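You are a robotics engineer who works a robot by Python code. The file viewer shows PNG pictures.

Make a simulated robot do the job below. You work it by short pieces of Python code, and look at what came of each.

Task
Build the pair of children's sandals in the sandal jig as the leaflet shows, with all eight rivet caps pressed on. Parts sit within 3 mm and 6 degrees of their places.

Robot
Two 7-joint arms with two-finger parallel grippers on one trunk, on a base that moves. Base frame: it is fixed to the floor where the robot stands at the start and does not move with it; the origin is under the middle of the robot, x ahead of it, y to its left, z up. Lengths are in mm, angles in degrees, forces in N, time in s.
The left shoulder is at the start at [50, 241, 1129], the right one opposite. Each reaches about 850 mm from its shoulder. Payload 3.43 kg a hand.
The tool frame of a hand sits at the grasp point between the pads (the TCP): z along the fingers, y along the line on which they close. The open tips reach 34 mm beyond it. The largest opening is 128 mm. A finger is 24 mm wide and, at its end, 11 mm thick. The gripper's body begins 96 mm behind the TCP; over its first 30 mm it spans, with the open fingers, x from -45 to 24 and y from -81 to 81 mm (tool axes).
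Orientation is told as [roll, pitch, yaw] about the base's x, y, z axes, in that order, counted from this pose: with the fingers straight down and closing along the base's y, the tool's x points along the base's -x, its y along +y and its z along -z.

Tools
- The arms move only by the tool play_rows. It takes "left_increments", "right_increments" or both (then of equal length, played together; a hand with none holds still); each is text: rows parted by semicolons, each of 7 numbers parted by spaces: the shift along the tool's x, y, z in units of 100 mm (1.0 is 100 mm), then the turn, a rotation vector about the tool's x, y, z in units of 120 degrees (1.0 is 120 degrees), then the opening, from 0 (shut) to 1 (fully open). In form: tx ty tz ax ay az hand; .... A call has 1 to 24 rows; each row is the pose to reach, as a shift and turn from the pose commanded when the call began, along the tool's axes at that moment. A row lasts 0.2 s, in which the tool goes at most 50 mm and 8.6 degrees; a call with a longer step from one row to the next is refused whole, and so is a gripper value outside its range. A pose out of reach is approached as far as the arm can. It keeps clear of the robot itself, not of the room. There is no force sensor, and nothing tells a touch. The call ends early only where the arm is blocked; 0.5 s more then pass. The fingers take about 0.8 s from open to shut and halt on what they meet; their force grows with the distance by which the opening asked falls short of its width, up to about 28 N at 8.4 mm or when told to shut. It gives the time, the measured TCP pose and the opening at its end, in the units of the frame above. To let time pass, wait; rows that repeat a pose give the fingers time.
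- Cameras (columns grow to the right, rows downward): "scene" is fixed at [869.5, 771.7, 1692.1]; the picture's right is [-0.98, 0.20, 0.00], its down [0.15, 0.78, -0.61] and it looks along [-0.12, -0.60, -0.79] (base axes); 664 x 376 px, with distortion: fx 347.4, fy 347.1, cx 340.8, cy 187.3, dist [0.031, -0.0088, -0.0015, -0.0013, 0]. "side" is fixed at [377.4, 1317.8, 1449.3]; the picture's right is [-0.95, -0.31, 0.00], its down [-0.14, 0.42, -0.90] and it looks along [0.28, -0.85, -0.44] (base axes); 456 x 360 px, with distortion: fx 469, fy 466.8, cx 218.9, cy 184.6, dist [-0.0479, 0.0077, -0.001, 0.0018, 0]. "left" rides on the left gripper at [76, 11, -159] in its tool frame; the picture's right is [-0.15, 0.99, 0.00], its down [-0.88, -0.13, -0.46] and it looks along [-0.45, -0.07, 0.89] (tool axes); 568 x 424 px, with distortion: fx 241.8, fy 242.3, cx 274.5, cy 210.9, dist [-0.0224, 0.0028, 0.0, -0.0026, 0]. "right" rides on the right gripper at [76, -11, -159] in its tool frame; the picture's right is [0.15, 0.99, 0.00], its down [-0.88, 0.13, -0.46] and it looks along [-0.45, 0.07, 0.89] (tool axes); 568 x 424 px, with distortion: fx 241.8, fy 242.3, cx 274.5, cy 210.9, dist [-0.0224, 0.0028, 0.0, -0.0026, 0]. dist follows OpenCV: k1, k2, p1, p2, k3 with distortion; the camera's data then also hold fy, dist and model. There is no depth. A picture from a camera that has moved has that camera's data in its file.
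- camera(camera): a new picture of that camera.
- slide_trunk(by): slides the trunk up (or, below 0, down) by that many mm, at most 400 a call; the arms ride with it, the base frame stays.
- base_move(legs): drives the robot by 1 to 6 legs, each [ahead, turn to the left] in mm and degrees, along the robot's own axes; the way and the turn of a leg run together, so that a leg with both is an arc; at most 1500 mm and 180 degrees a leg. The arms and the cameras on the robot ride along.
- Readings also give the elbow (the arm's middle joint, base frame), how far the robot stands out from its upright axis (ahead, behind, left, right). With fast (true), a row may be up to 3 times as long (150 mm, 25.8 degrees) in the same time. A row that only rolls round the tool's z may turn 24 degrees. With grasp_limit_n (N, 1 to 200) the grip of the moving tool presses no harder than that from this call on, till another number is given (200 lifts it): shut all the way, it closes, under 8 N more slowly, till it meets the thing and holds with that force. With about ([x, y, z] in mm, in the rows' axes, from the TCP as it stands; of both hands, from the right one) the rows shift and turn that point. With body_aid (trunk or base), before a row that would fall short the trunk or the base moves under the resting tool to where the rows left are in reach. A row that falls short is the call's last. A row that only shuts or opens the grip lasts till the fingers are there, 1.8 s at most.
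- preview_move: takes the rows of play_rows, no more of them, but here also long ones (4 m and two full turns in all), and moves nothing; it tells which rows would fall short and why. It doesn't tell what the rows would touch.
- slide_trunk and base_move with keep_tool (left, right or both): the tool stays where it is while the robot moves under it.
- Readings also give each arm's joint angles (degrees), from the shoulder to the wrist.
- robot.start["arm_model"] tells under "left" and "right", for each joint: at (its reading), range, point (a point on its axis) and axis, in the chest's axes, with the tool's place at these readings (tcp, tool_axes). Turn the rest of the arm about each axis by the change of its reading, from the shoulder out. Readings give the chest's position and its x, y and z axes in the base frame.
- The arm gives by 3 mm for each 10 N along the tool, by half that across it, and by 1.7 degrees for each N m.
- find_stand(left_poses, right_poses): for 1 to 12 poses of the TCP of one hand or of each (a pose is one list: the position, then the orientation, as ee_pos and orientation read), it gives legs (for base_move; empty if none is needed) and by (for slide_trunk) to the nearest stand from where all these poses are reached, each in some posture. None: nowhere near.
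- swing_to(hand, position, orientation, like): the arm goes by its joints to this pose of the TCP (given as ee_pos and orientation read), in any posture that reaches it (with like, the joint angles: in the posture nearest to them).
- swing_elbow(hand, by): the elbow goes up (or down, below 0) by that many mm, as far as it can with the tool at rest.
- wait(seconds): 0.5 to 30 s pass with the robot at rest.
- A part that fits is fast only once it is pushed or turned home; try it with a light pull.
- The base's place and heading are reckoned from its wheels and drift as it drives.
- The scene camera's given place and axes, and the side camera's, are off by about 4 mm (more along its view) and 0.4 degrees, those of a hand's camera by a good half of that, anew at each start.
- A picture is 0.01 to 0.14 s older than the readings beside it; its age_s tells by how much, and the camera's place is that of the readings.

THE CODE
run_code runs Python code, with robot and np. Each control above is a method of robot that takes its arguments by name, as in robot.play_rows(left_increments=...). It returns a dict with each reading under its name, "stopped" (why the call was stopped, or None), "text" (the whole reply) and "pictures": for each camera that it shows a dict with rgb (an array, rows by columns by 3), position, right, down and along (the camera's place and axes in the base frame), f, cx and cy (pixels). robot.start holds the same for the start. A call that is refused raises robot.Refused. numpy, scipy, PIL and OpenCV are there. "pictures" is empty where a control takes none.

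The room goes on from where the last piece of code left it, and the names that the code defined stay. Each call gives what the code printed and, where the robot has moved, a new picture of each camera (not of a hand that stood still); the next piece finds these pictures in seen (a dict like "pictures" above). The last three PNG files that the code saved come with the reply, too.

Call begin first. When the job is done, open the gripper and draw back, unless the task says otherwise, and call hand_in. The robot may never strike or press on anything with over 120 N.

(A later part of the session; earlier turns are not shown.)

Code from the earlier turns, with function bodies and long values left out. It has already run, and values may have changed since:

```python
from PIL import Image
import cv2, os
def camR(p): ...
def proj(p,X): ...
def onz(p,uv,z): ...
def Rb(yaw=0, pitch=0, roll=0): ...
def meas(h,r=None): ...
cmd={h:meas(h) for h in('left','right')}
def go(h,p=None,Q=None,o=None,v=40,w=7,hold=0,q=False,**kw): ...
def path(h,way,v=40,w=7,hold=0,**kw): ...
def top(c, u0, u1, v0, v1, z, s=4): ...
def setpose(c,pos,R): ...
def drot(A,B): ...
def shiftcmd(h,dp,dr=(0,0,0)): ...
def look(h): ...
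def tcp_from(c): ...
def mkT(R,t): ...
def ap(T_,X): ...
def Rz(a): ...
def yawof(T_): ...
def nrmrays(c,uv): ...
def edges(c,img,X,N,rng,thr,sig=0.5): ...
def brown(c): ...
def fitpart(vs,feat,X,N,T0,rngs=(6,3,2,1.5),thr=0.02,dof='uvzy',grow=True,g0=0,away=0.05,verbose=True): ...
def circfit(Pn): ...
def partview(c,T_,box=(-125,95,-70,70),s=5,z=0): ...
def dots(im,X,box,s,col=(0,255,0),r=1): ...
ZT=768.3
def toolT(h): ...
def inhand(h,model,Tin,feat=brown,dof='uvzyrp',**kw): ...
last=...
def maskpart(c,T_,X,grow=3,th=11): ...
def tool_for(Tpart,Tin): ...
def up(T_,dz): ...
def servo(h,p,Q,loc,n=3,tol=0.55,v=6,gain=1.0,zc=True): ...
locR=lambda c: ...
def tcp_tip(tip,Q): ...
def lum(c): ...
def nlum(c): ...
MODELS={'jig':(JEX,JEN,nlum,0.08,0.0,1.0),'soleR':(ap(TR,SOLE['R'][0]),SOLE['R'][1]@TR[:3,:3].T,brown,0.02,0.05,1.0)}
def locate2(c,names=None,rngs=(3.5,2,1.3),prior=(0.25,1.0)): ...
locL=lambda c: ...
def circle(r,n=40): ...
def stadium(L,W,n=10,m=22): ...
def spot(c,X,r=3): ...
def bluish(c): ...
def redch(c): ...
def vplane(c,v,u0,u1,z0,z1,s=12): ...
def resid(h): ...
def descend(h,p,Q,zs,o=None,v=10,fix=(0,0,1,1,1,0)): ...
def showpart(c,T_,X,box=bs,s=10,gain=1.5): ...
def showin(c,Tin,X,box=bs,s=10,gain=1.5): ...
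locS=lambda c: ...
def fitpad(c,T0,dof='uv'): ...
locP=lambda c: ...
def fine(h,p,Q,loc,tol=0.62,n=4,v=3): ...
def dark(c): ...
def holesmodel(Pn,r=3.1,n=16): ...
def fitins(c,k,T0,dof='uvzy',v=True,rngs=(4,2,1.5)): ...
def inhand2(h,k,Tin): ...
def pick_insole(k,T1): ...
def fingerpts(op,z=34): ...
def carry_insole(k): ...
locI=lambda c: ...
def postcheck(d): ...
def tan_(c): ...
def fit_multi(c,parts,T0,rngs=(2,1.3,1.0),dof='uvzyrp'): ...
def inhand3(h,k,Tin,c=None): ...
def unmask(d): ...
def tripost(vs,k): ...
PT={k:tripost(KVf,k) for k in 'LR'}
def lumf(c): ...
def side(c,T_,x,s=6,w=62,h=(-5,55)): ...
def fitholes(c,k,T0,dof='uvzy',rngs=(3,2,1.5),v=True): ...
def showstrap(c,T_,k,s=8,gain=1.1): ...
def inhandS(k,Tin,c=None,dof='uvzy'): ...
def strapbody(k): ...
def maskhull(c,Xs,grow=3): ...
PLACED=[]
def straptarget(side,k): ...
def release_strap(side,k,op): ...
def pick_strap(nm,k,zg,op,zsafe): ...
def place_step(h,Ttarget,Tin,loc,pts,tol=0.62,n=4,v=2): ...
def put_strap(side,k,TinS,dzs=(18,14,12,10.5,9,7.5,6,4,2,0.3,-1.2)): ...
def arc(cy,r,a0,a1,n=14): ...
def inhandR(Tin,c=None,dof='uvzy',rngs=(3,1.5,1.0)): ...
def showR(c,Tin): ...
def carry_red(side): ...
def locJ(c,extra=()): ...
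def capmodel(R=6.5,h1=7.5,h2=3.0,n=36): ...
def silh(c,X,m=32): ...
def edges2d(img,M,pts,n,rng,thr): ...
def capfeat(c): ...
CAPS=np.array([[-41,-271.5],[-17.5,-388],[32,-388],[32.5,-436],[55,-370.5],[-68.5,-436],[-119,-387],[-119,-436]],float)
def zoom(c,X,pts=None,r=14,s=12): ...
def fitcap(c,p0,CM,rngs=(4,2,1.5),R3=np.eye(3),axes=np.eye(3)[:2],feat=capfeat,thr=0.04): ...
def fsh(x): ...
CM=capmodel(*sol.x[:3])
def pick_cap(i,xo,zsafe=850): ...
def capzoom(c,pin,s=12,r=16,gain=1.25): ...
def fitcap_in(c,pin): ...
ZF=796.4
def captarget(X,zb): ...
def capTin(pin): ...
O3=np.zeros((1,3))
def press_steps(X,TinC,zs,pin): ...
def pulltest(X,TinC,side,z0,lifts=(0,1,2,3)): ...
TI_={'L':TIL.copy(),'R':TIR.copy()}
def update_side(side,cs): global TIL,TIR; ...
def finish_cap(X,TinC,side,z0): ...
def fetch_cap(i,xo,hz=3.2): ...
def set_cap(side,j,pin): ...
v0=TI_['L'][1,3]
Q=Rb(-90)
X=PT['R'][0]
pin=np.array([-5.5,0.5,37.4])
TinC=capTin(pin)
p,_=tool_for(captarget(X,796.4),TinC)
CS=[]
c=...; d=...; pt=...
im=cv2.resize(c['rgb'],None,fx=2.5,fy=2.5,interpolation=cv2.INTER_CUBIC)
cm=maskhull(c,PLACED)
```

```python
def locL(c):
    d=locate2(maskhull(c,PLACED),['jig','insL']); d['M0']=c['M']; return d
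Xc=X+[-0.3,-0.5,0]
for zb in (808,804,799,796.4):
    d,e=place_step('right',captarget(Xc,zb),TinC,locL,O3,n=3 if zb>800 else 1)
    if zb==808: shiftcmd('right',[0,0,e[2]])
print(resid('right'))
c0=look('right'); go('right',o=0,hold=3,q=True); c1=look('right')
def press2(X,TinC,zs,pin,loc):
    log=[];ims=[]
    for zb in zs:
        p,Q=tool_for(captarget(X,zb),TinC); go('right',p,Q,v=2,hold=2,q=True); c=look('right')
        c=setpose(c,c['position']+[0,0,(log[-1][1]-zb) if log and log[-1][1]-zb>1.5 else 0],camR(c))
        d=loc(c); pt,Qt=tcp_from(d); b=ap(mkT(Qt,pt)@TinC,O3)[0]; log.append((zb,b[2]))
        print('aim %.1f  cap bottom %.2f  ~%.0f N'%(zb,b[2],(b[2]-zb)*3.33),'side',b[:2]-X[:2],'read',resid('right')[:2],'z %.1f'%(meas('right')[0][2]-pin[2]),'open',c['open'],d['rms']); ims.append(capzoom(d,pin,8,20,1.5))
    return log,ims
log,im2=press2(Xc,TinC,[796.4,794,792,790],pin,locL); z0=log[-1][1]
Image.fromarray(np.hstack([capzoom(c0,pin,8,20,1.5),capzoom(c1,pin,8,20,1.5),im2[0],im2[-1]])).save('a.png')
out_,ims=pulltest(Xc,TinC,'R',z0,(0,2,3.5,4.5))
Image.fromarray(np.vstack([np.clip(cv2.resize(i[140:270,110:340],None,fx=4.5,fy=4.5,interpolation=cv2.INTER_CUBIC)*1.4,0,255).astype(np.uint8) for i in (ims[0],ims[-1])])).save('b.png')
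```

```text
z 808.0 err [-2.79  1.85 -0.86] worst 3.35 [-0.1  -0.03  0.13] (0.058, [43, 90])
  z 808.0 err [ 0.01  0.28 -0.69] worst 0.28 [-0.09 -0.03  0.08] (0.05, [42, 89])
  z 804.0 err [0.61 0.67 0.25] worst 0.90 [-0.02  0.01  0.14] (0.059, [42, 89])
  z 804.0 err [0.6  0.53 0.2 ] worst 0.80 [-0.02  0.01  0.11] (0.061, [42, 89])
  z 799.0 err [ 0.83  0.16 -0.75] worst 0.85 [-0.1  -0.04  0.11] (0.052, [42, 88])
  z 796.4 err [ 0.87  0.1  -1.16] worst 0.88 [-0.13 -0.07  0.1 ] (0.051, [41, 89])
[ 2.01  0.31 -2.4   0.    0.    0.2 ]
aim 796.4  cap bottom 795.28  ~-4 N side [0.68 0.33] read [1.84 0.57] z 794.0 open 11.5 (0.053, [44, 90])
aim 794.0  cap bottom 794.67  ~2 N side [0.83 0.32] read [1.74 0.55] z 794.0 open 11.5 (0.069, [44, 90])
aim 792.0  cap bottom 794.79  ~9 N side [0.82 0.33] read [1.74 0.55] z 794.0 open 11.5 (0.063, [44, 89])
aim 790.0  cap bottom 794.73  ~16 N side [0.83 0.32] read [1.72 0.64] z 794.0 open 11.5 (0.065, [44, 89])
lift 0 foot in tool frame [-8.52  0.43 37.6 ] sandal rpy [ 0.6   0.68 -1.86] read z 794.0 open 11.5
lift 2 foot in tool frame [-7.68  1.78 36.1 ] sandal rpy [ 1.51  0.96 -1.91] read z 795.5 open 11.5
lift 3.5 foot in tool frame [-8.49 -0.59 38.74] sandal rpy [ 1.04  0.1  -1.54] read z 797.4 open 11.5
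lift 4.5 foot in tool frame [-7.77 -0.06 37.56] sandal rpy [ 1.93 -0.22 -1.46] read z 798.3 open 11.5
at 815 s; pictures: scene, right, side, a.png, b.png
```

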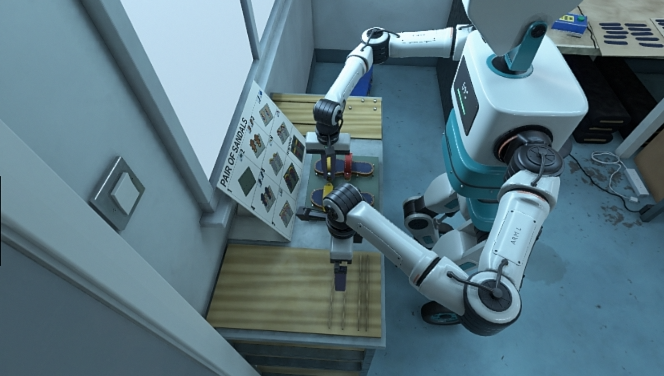

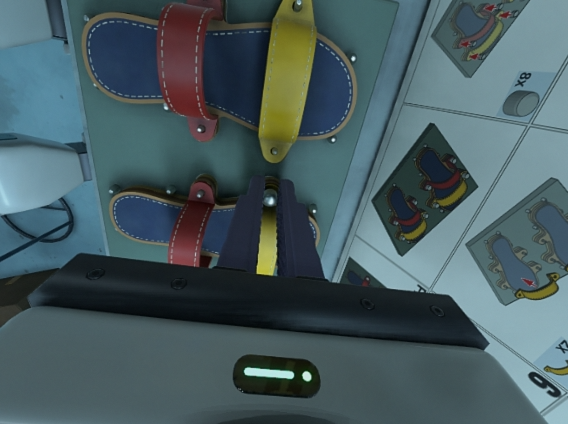

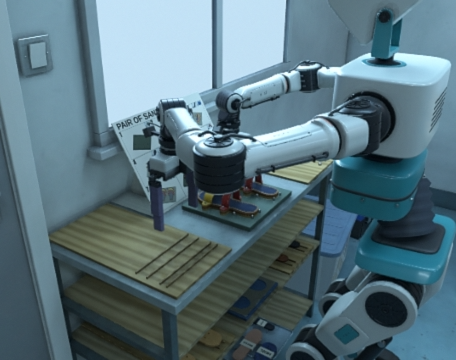

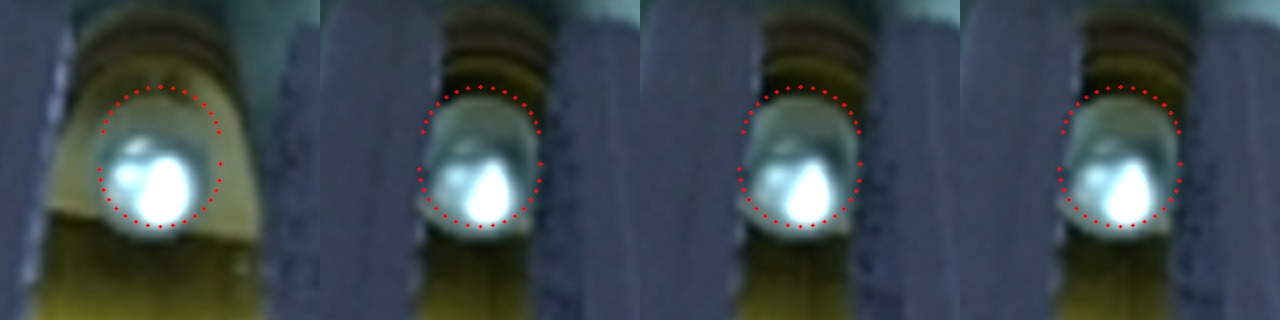

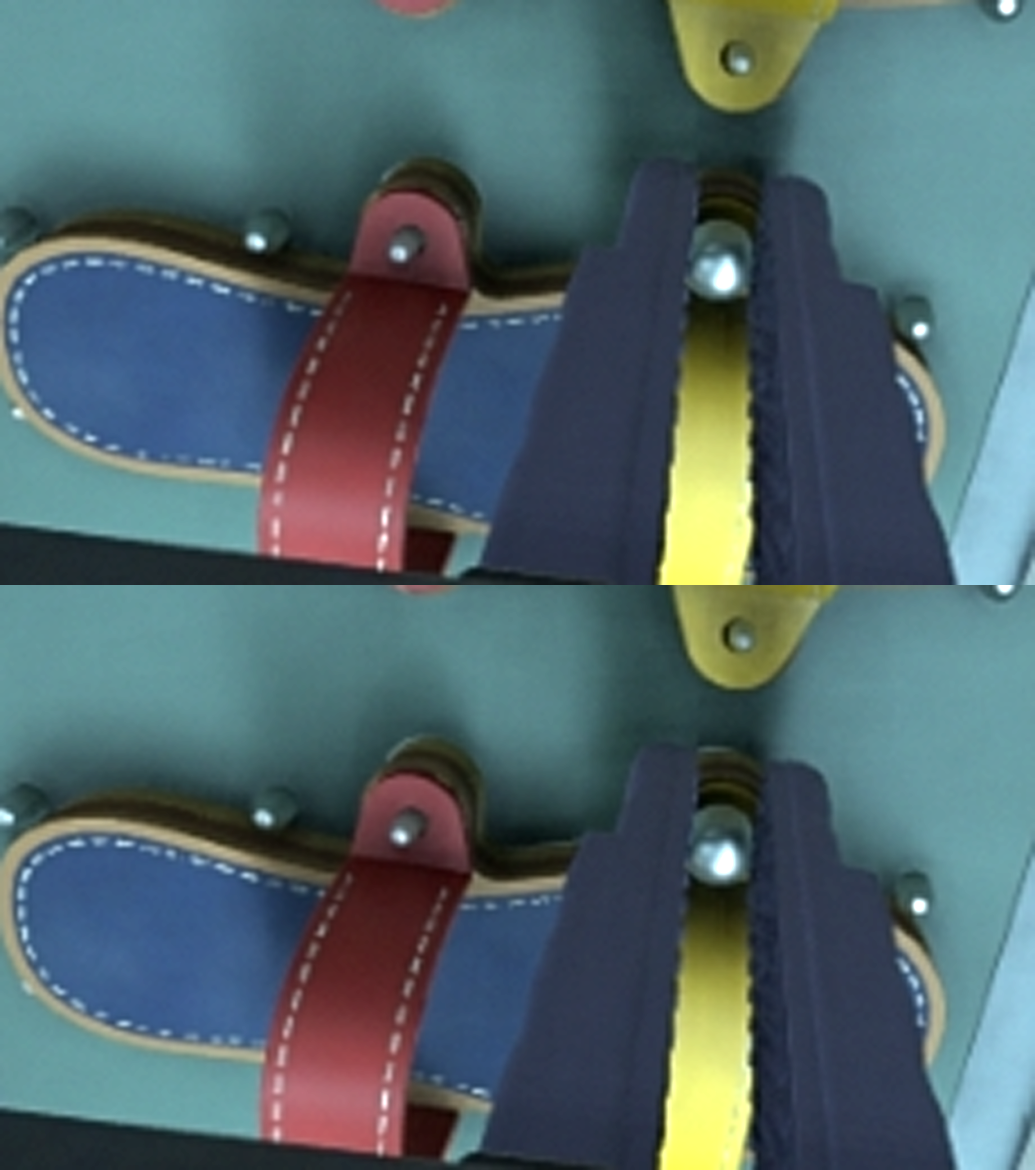

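```python
finish_cap(Xc,TinC,'R',z0+0.3)
p=cmd['right'][0]; go('right',[p[0],p[1],max(p[2],894)],q=True); go('right',[5,TI_['R'][1,3]-70,894],o=80/128,hold=1,q=True)
ds=update_side('R',[look('right')]); d=unmask(ds[0]); postcheck(d); v0=TI_['R'][1,3]
Image.fromarray(np.clip(top(d,-50,60,v0-70,v0+70,800,5)*1.3,0,255).astype(np.uint8)).save('c.png')
pt,Qt=tcp_from(d); print(pt-cmd['right'][0],resid('right'))
pin=fetch_cap(1,-5.5,3.0)
```

```text
fit t [  6.23 -58.15 793.51] rpy [ 0.    0.   -0.75] grow 0.00 med 0.06 p90 0.20 n [92]
R moved [0.05 0.04 0.  ] 0.00 from jig place [1.02 0.65] -0.17
R [  35.55 -105.74  803.2 ] [ 1.14 -0.82  0.  ]
R [-23.08 -17.24 803.2 ] [-0.18 -0.08  0.  ]
[ 0.25  0.68 -0.59] [-0.15  0.95 -0.3   0.2  -0.1   0.3 ]
reading offset [ 2.06 -0.4  -1.5   0.3  -0.3   0.4 ]
cap [ -20.55 -388.49  768.3 ] (0.06, 17, 0.12)
Traceback (most recent call last):
  File "code110", line 6, in <module>
    pin=fetch_cap(1,-5.5,3.0)
  File "code105", line 14, in fetch_cap
    Image.fromarray(a).save('a.png'); assert e[1]>=20 and e[0]<0.35 and np.linalg.norm(pc[:2]-q)<5
                                             ^^^^^^^^^^^^^^^^^^^^^^^^^^^^^^^^^^^^^^^^^^^^^^^^^^^^^
AssertionError
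at 829 s; pictures: scene, right, side, c.png, a.png
```

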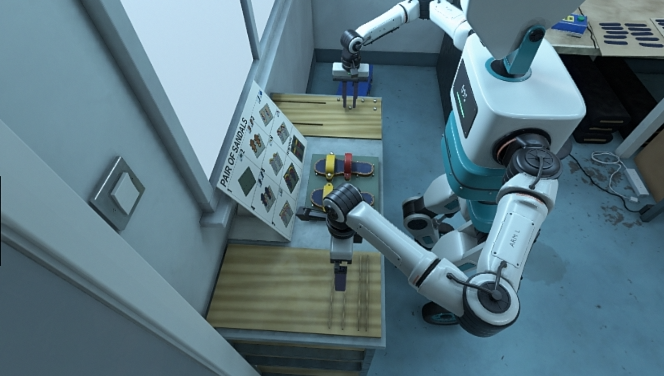

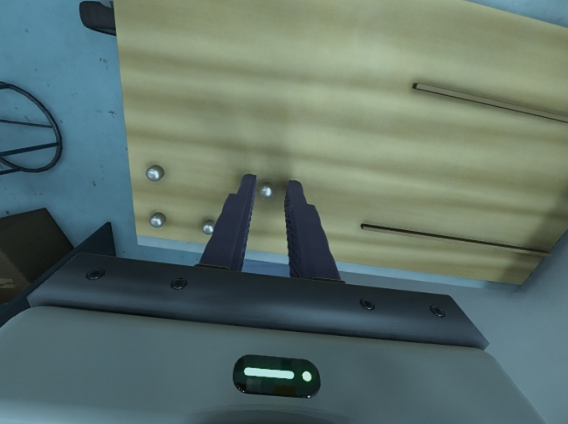

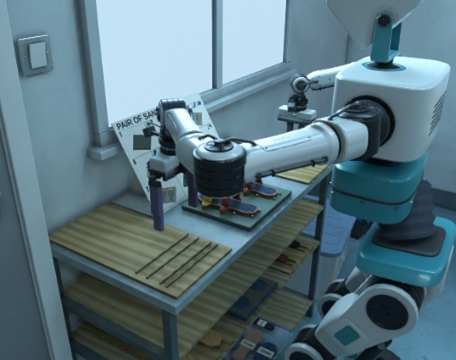

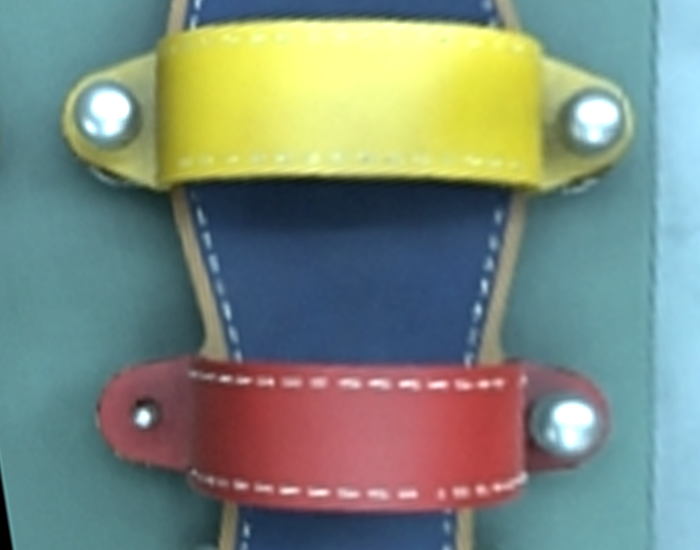

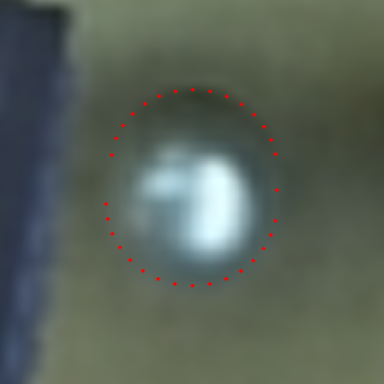

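```python
def grab_cap(q,xo,hz=3.0):
    Q=Rb(-90); tp=lambda q: np.r_[q[0]-0.5,q[1]-xo,ZT+34+hz]
    for it in range(3):
        go('right',tp(q)+[0,0,15],hold=1,q=True)
        c=look('right'); pc,e,_=fitcap(c,[*q[:2],ZT],CM,rngs=(5,3,1.5)); print('cap',pc,e); a=zoom(c,pc+[0,0,5],silh(c,pc+CM)[0],16)
        Image.fromarray(a).save('a.png'); assert e[1]>=12 and e[0]<0.35 and np.linalg.norm(pc[:2]-q[:2])<5.5
        if e[1]>=22 and np.linalg.norm(pc[:2]-q[:2])<2: break
        q=pc
    assert e[1]>=20
    go('right',tp(pc),v=5,hold=1,q=True); zr=resid('right')[2]
    pin=ap(np.linalg.inv(toolT('right')),pc); pin[1]=0.5; pin[2]+=0.4*zr
    go('right',o=0,hold=3,q=True); c0=look('right')
    go('right',tp(pc)+[0,0,4],v=3,hold=1,q=True); go('right',tp(pc)+[0,0,17],v=5,hold=1,q=True); print('open',c0['open'],last['right_opening'],'z read %.1f'%zr)
    assert 10<last['right_opening']<14
    u=float(np.clip(pc[0],-85,40)); path('right',[([u,pc[1]+40,823],Q),([u,-185,823],Q)],v=14,hold=1)
    c2=look('right'); pin=fitcap_in(c2,pin); assert 10<c2['open']<14
    Image.fromarray(np.hstack([a,capzoom(c0,pin),capzoom(c2,pin,gain=1.3)])).save('b.png')
    return pin
def fetch_cap(i,xo,hz=3.0):
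    Q=Rb(-90); q=CAPS[i]; tp=lambda q: np.r_[q[0]-0.5,q[1]-xo,ZT+34+hz]
    p=cmd['right'][0]; go('right',[p[0],p[1],max(p[2],894)],q=True)
    go('right',[(p[0]+q[0])/2,-200,894],Q,o=26/128,q=True)
    go('right',np.r_[tp(q)[:2],850],Q,q=True)
    m=descend('right',tp(q),Q,[34,28,23,19,16],v=25,fix=(0.7,0.7,1,1,1,0))
    return grab_cap(q,xo,hz)
pin=grab_cap(np.array([-20.55,-388.5]),-5.5)
```

```text
cap [ -19.88 -389.11  768.3 ] (0.17, 19, 0.2)
cap [ -19.97 -387.94  768.3 ] (0.1, 15, 0.18)
cap [ -20.1  -387.87  768.3 ] (0.07, 17, 0.22)
Traceback (most recent call last):
  File "code111", line 26, in <module>
    pin=grab_cap(np.array([-20.55,-388.5]),-5.5)
  File "code111", line 9, in grab_cap
    assert e[1]>=20
           ^^^^^^^^
AssertionError
at 831 s; pictures: scene, side, a.png
```

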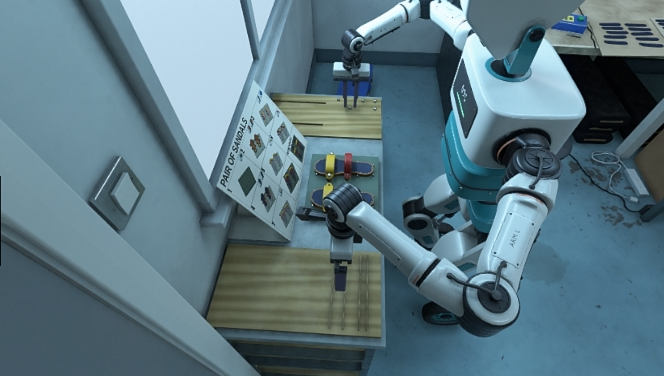

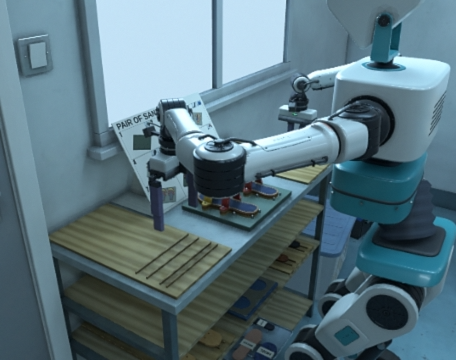

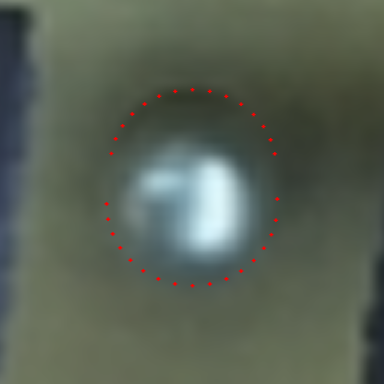

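```python
def grab_cap(q,xo,hz=3.0):
    Q=Rb(-90); tp=lambda q: np.r_[q[0]-0.5,q[1]-xo,ZT+34+hz]
    for it in range(3):
        go('right',tp(q)+[0,0,15],hold=1,q=True)
        c=look('right'); pc,e,_=fitcap(c,[*q[:2],ZT],CM,rngs=(5,3,1.5),thr=0.03); print('cap',pc,e); a=zoom(c,pc+[0,0,5],silh(c,pc+CM)[0],16)
        Image.fromarray(a).save('a.png'); assert e[1]>=12 and e[0]<0.35 and np.linalg.norm(pc[:2]-q[:2])<5.5
        if e[1]>=15 and np.linalg.norm(pc[:2]-q[:2])<1.6: break
        q=pc
    assert e[1]>=15
    go('right',tp(pc),v=5,hold=1,q=True); zr=resid('right')[2]
    pin=ap(np.linalg.inv(toolT('right')),pc); pin[1]=0.5; pin[2]+=0.4*zr
    go('right',o=0,hold=3,q=True); c0=look('right')
    go('right',tp(pc)+[0,0,4],v=3,hold=1,q=True); go('right',tp(pc)+[0,0,17],v=5,hold=1,q=True); print('open',c0['open'],last['right_opening'],'z read %.1f'%zr)
    assert 10<last['right_opening']<14
    u=float(np.clip(pc[0],-85,40)); path('right',[([u,pc[1]+40,823],Q),([u,-185,823],Q)],v=14,hold=1)
    c2=look('right'); pin=fitcap_in(c2,pin); assert 10<c2['open']<14
    Image.fromarray(np.hstack([a,capzoom(c0,pin),capzoom(c2,pin,gain=1.3)])).save('b.png')
    return pin
pin=grab_cap(np.array([-20.05,-387.9]),-5.5)
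```

```text
cap [ -19.05 -389.14  768.3 ] (0.12, 22, 0.19)
open 11.8 11.8 z read -0.4
right pos [ -19.51 -183.77  822.3 ] err [-0.46  1.23 -0.7 ] rpy [ -0.2  -0.2 -89.6] angerr [-0.2  0.2  0.4] open 11.8 t 839.2
cap in hand [-4.92  0.5  36.81] grow px -0.09 n 22 open 11.8
at 839 s; pictures: scene, right, side, a.png, b.png
```

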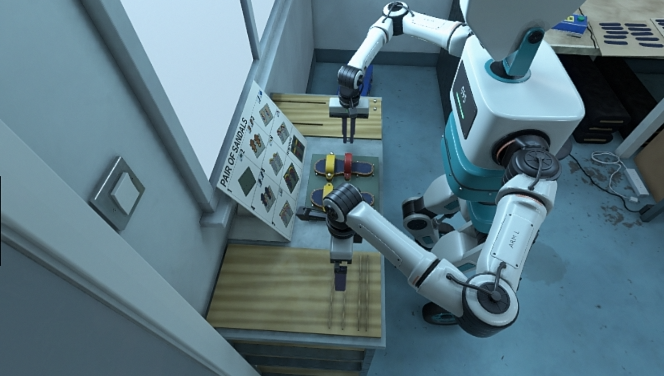

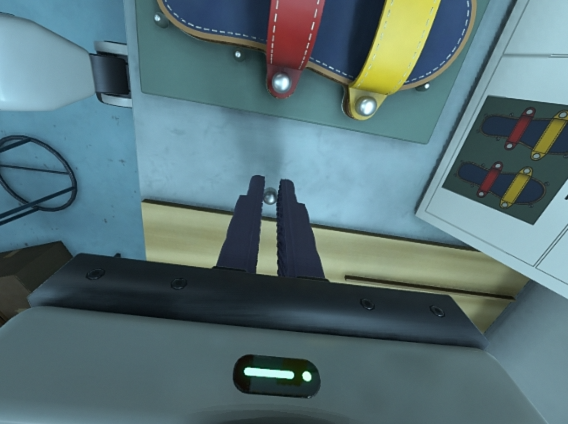

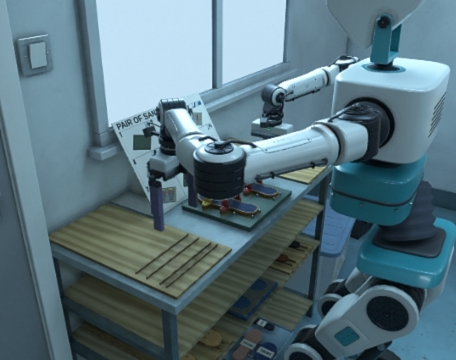

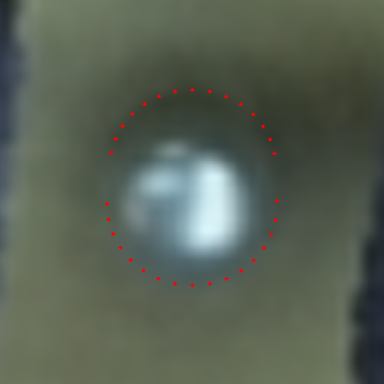

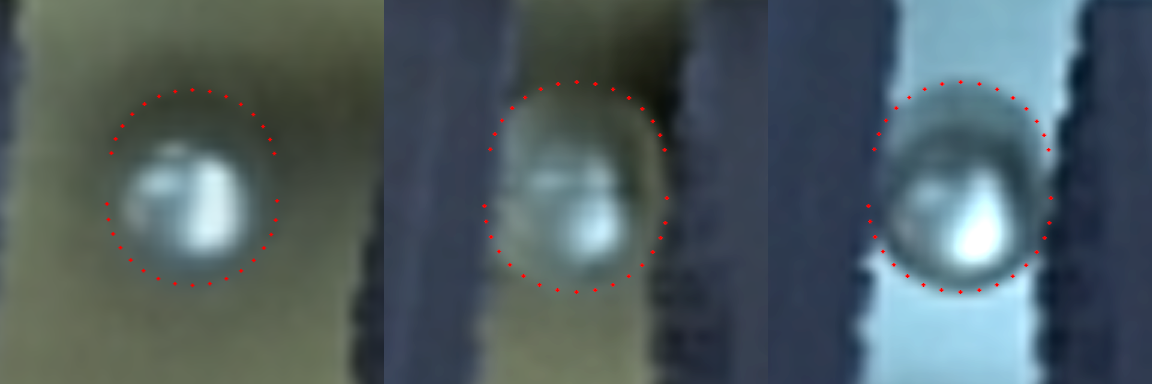

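```python
def hover(side,j,pin,loc):
    X=PT[side][j]; TinC=capTin(pin); out=-np.sign(pin[0])
    assert out*(X[1]-TI_[side][1,3])>0 and 4.3<abs(pin[0])<7.5
    p,Q=tool_for(captarget(X,814),TinC); p0=cmd['right'][0]
    go('right',[p0[0],p0[1],896],v=12,q=True); go('right',[p[0],p[1]+out*3,896],v=15,hold=1,q=True); r=resid('right'); shiftcmd('right',r[:3]*0.7,r[3:]*[1,1,0])
    ims=[]
    for z,off,n in ((887,3,2),(870,2,2),(858,1,2)):
        d=servo('right',np.array([p[0],p[1]+out*off,z]),Q,loc,n=n,v=8,gain=0.9); d=unmask(d)
        s_=spot(dict(d,M=np.full_like(d['M'],255)),X); print('resid',resid('right'),'post',None if s_ is None else onz(d,s_,X[2])[0]-X)
        a=np.linspace(0,2*np.pi,17)[:-1]; ring=np.c_[X[0]+3.2*np.cos(a),X[1]+3.2*np.sin(a),0*a+ZF]
        ims.append(np.clip(zoom(d,X,proj(d,np.vstack([ring,X])),18,12)*1.4,0,255).astype(np.uint8))
        assert 10<d['open']<14
    Image.fromarray(np.hstack(ims)).save('a.png')
hover('R',2,pin,locL)
```

```text
z 887.0 err [-0.64 -0.04 -0.07] [-0.14  0.02  0.28] (0.081, [77, 92])
  z 887.0 err [ 0.38 -1.07 -0.12] [-0.15  0.03 -0.2 ] (0.088, [85, 95])
resid [ 0.72 -0.51 -0.1  -0.2   0.1  -0.1 ] post [ 0.31 -0.39  0.  ]
  z 870.0 err [ 0.55  0.09 -0.8 ] [-0.22  0.03 -0.2 ] (0.082, [77, 93])
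  z 870.0 err [-0.86 -0.1  -0.18] [-0.17  0.01 -0.19] (0.079, [77, 93])
resid [ 0.85  0.42  0.7  -0.2   0.1  -0.1 ] post [ 0.31 -0.37  0.  ]
  z 858.0 err [-1.07 -0.61  0.31] [-0.15 -0.02 -0.21] (0.086, [69, 93])
  z 858.0 err [ 0.69  0.35 -0.52] [-0.22  0.01  0.28] (0.074, [72, 94])
resid [ 1.59  0.17 -0.8  -0.2   0.2   0.5 ] post None
at 848 s; pictures: scene, right, side, a.png
```

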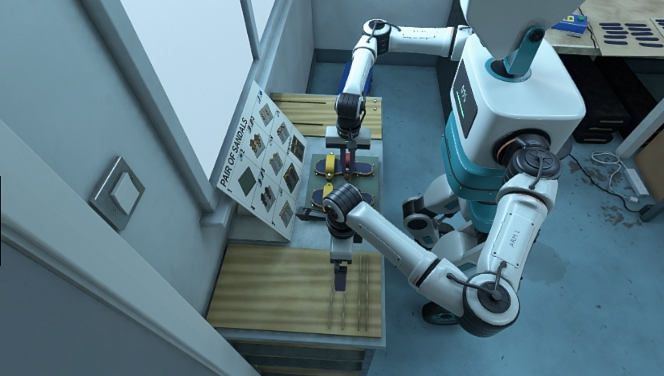

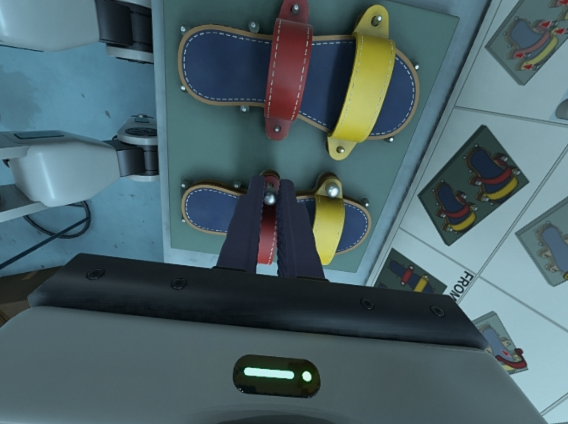

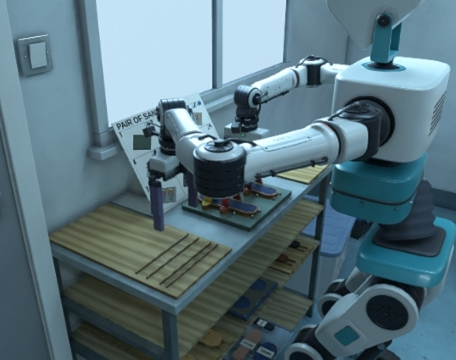

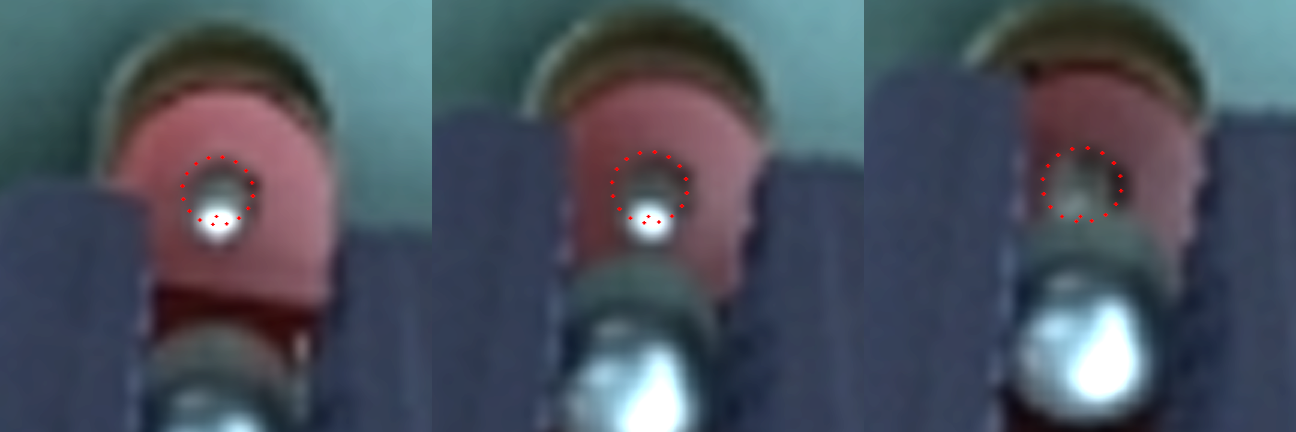

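```python
def put(side,j,pin,loc,dX=(0,0,0)):
    global Xc,TinC,z0
    Xc=PT[side][j]+np.array(dX); TinC=capTin(pin); ims=[]
    for zb in [811,806.5,804.5,803,801,799]:
        d,e=place_step('right',captarget(Xc,zb),TinC,loc,O3,n=4 if zb>805 else 2,tol=0.62 if zb>805 else 0.8); ims.append(capzoom(d,pin,8,20,1.5))
        r=resid('right')
        if zb>805: print('   resid',r[:3]); assert np.abs(r[:2]).max()<3.6
        if e[2]>1.8 or not 10<d['open']<14: Image.fromarray(np.hstack(ims[-4:])).save('a.png'); raise RuntimeError('held up')
    log,im2=press2(Xc,TinC,[797,795,792.5,790.5],pin,loc); z0=log[-1][1]
    Image.fromarray(np.hstack([ims[0],ims[2],ims[-1],im2[-1]])).save('a.png')
    assert z0<798.4
    p,Q=tool_for(captarget(Xc,z0),TinC); go('right',p,Q,v=2,hold=1,q=True); go('right',o=18/128,hold=2,q=True); go('right',o=0,hold=3,q=True)
    pull(side,loc)
def pull(side,loc):
    out_,ims=pulltest(Xc,TinC,side,z0,(0,2.5,4.5))
    Image.fromarray(np.vstack([np.clip(cv2.resize(i[130:250,150:390],None,fx=4.5,fy=4.5,interpolation=cv2.INTER_CUBIC)*1.4,0,255).astype(np.uint8) for i in (ims[0],ims[-1])])).save('b.png')
    return ims
def done(side):
    finish_cap(Xc,TinC,side,z0+0.2)
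    p=cmd['right'][0]; go('right',[p[0],p[1],max(p[2],894)],q=True); go('right',[5,TI_[side][1,3]-70,894],o=80/128,hold=1,q=True)
    ds=update_side(side,[look('right')]); d=unmask(ds[0]); v0=TI_[side][1,3]; postcheck(d)
    Image.fromarray(np.clip(top(d,-50,60,v0-70,v0+70,800,5)*1.3,0,255).astype(np.uint8)).save('c.png')
put('R',2,pin,locL,(0.15,-0.2,0))
```

```text
  z 811.0 err [ 0.86 -0.22 -0.39] worst 0.89 [-0.22 -0.02  0.34] (0.085, [64, 93])
  z 811.0 err [ 0.74 -0.35 -0.32] worst 0.82 [-0.21 -0.02  0.32] (0.081, [64, 93])
  z 811.0 err [-0.2  -0.43 -0.28] worst 0.47 [-0.19 -0.02 -0.15] (0.082, [61, 93])
   resid [ 0.75 -0.36  0.69]
  z 806.5 err [-0.23 -0.47 -0.09] worst 0.52 [-0.18 -0.02 -0.2 ] (0.089, [60, 93])
   resid [ 1.26 -0.33 -0.51]
  z 804.5 err [-0.35 -0.4  -0.49] worst 0.53 [-0.22 -0.01 -0.18] (0.081, [60, 92])
  z 803.0 err [-0.38 -0.41 -0.2 ] worst 0.56 [-0.19 -0.02 -0.2 ] (0.094, [60, 93])
  z 801.0 err [ 0.53 -0.28 -0.24] worst 0.60 [-0.19 -0.02 -0.18] (0.085, [59, 91])
  z 799.0 err [ 0.52 -0.32 -0.28] worst 0.61 [-0.19 -0.03 -0.19] (0.088, [59, 91])
aim 797.0  cap bottom 796.59  ~-1 N side [-0.47 -0.33] read [ 0.59 -0.92] z 798.3 open 11.8 (0.09, [58, 93])
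aim 795.0  cap bottom 796.00  ~3 N side [-0.37 -0.35] read [ 1.63 -0.96] z 795.5 open 11.8 (0.089, [58, 93])
aim 792.5  cap bottom 795.85  ~11 N side [-0.35 -0.35] read [ 1.63 -0.96] z 795.5 open 11.8 (0.098, [58, 91])
aim 790.5  cap bottom 795.77  ~18 N side [-0.32 -0.35] read [ 1.63 -0.96] z 795.5 open 11.8 (0.092, [58, 91])
lift 0 foot in tool frame [-5.12  0.99 34.94] sandal rpy [ 0.96 -0.13 -0.65] read z 794.3 open 12.1
lift 2.5 foot in tool frame [-5.1   1.03 34.92] sandal rpy [ 1.59  0.29 -0.62] read z 797.9 open 12.1
lift 4.5 foot in tool frame [-5.05  1.18 34.79] sandal rpy [ 1.8   0.42 -0.68] read z 799.5 open 12.1
at 863 s; pictures: scene, right, side, a.png, b.png
```

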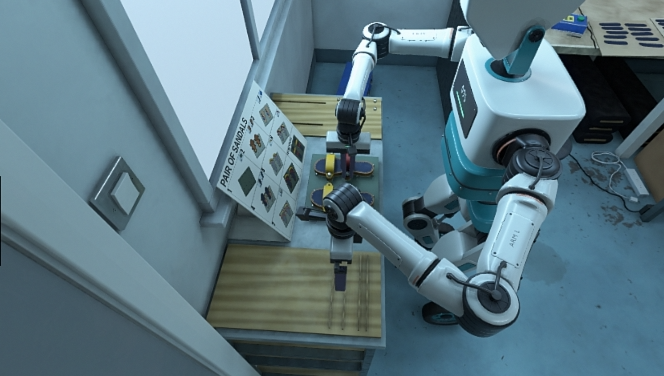

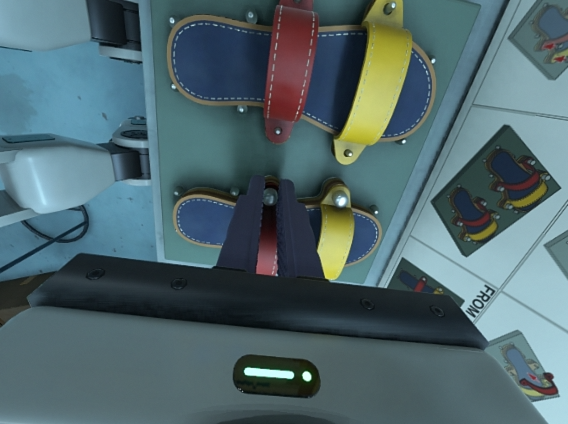

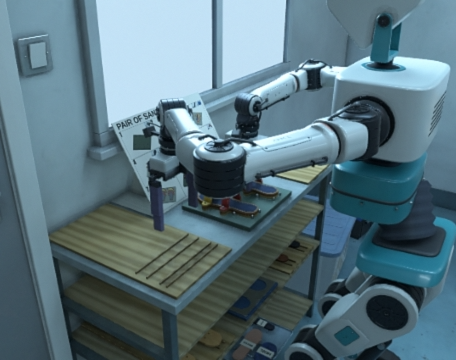

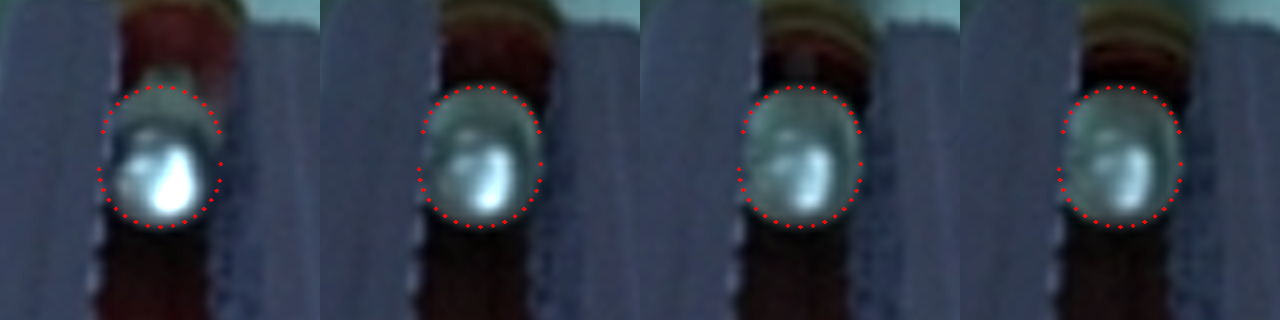

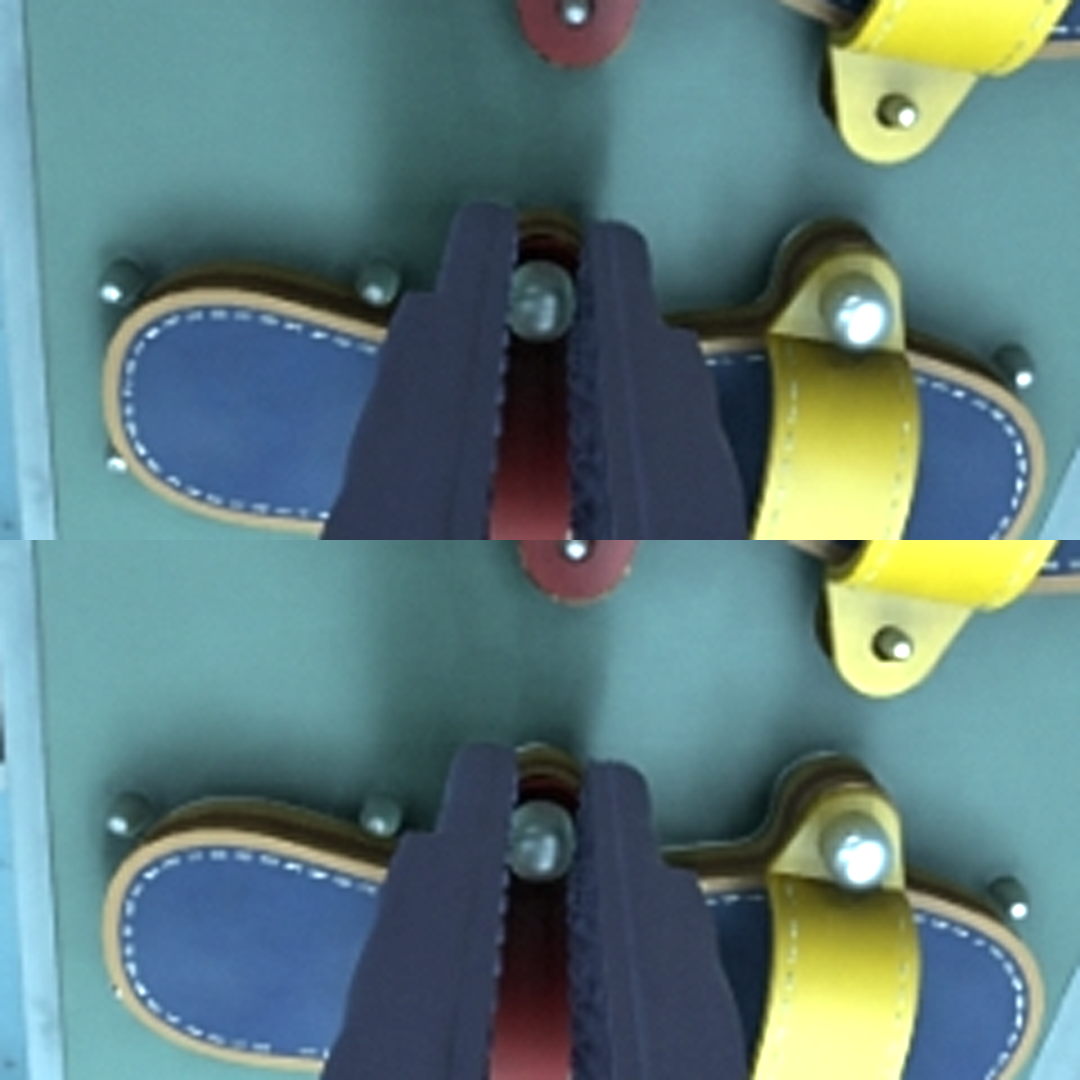

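```python
done('R')
pin=fetch_cap(3,5.5,3.0)
```

```text
fit t [  6.29 -58.12 793.51] rpy [ 0.    0.   -0.76] grow 0.00 med 0.08 p90 0.19 n [93]
R moved [0.06 0.03 0.  ] -0.01 from jig place [1.07 0.68] -0.18
R [  35.6  -105.71  803.2 ] [ 1.06 -0.88  0.  ]
reading offset [ 0.9   1.24 -0.72  0.1  -0.06 -0.18]
cap [  31.41 -435.3   768.3 ] (0.1, 29, -0.05)
open 11.8 11.8 z read 0.4
right pos [  33.08 -185.99  823.5 ] err [ 1.67 -0.99  0.5 ] rpy [  0.1  -0.  -90.1] angerr [-0.  -0.1 -0.1] open 11.8 t 886.4
cap in hand [ 4.68  0.5  37.17] grow px -0.23 n 22 open 11.8
at 886 s; pictures: scene, right, side, c.png, a.png, b.png
```

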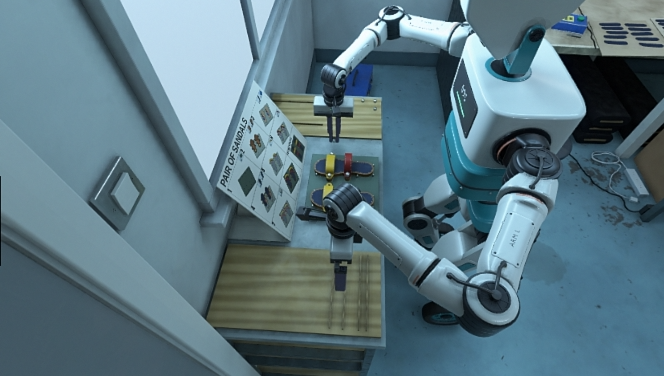

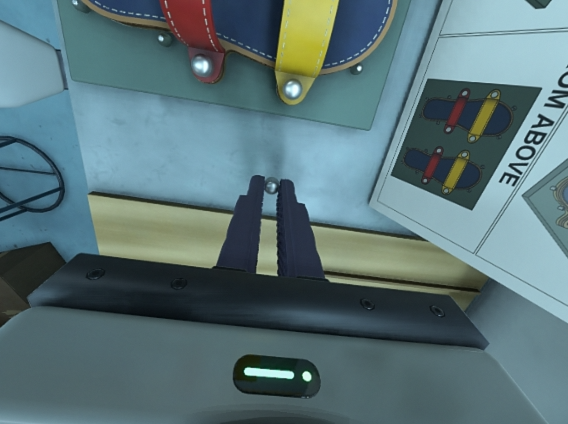

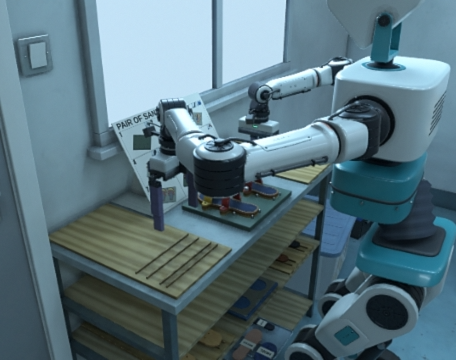

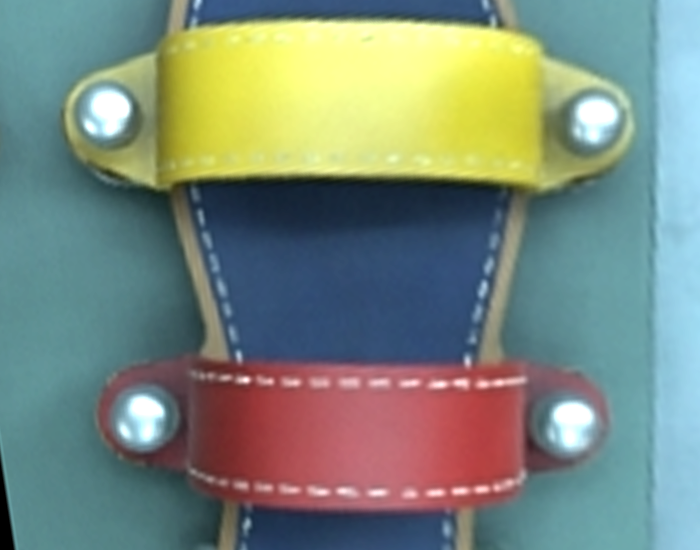

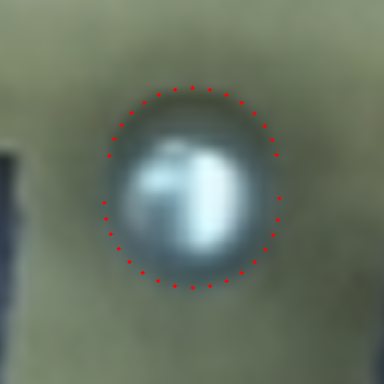

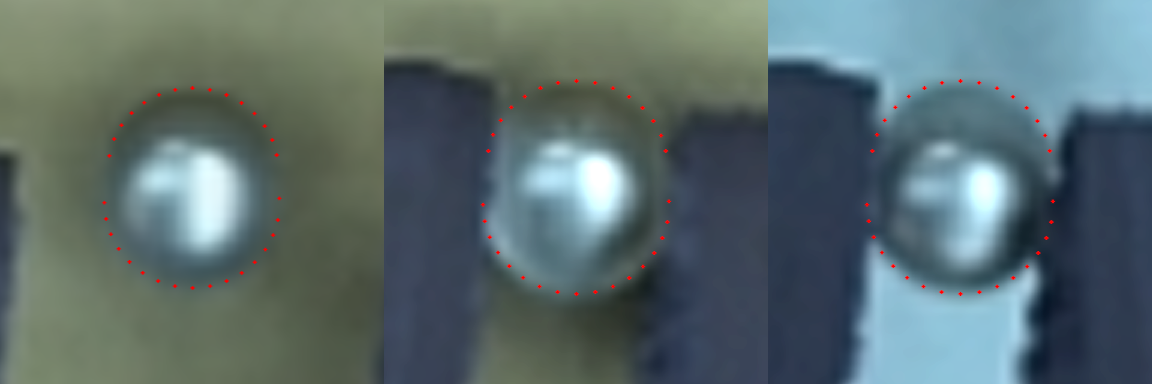

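```python
hover('L',0,pin,locL); import shutil; shutil.copy('a.png','h.png')
put('L',0,pin,locL)
Image.open('h.png').save('c.png')
```

```text
z 887.0 err [-0.   -1.37 -0.55] [-0.12 -0.02 -0.26] (0.075, [105, 93])
  z 887.0 err [-0.92  0.51 -0.18] [-0.07  0.02 -0.25] (0.091, [92, 91])
resid [-0.88  0.17 -0.8  -0.   -0.1  -0.2 ] post [-0.04 -0.13  0.  ]
  z 870.0 err [-1.18  1.5   0.01] [-0.08  0.03  0.26] (0.081, [91, 91])
  z 870.0 err [-0.13 -0.3  -0.14] [-0.08  0.02 -0.18] (0.082, [91, 90])
resid [ 0.89 -0.05 -0.   -0.    0.1  -0.  ] post [0.15 0.   0.  ]
  z 858.0 err [-0.16  0.1  -0.7 ] [-0.11 -0.01 -0.26] (0.079, [89, 90])
  z 858.0 err [-0.16  0.26  0.02] [-0.06  0.02 -0.23] (0.068, [88, 90])
resid [ 0.95  1.45 -0.1   0.    0.1  -0.1 ] post [0.01 0.11 0.  ]
  z 811.0 err [-0.05 -0.66  0.9 ] worst 0.66 [-0.01  0.06  0.25] (0.071, [82, 87])
  z 811.0 err [-0.15 -0.03  0.87] worst 0.16 [-0.02  0.05  0.24] (0.067, [84, 87])
   resid [-0.23 -0.17  0.03]
  z 806.5 err [-0.15 -0.07  0.61] worst 0.17 [-0.03  0.06  0.25] (0.068, [82, 89])
   resid [ 0.35 -0.02  0.43]
  z 804.5 err [-0.21 -0.18  0.48] worst 0.27 [-0.03  0.03  0.23] (0.066, [80, 90])
  z 803.0 err [-0.21 -0.22 -0.1 ] worst 0.31 [-0.05  0.01  0.24] (0.064, [80, 89])
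  z 801.0 err [-0.19 -0.15  0.36] worst 0.25 [-0.04  0.04  0.25] (0.067, [78, 88])
  z 799.0 err [-0.12 -0.25  0.14] worst 0.27 [-0.04  0.02  0.23] (0.074, [77, 89])
aim 797.0  cap bottom 797.07  ~0 N side [-0.12 -0.15] read [1.05 0.47] z 798.0 open 11.8 (0.064, [76, 90])
aim 795.0  cap bottom 795.68  ~2 N side [-0.15 -0.06] read [ 0.21 -0.27] z 795.7 open 11.8 (0.059, [75, 89])
aim 792.5  cap bottom 795.56  ~10 N side [-0.12 -0.03] read [ 0.11 -0.29] z 795.7 open 11.8 (0.057, [75, 89])
aim 790.5  cap bottom 795.46  ~17 N side [-0.1  -0.05] read [ 0.21 -0.27] z 795.7 open 11.8 (0.065, [75, 89])
lift 0 foot in tool frame [ 5.01  0.37 36.33] sandal rpy [ 0.27 -0.24 -0.42] read z 796.7 open 12.0
lift 2.5 foot in tool frame [ 5.02  0.36 36.25] sandal rpy [-0.3  -0.65 -0.54] read z 798.3 open 12.0
lift 4.5 foot in tool frame [ 4.85  0.37 36.42] sandal rpy [-1.35 -1.02 -0.61] read z 800.1 open 12.0
at 909 s; pictures: scene, right, side, a.png, b.png, c.png
```

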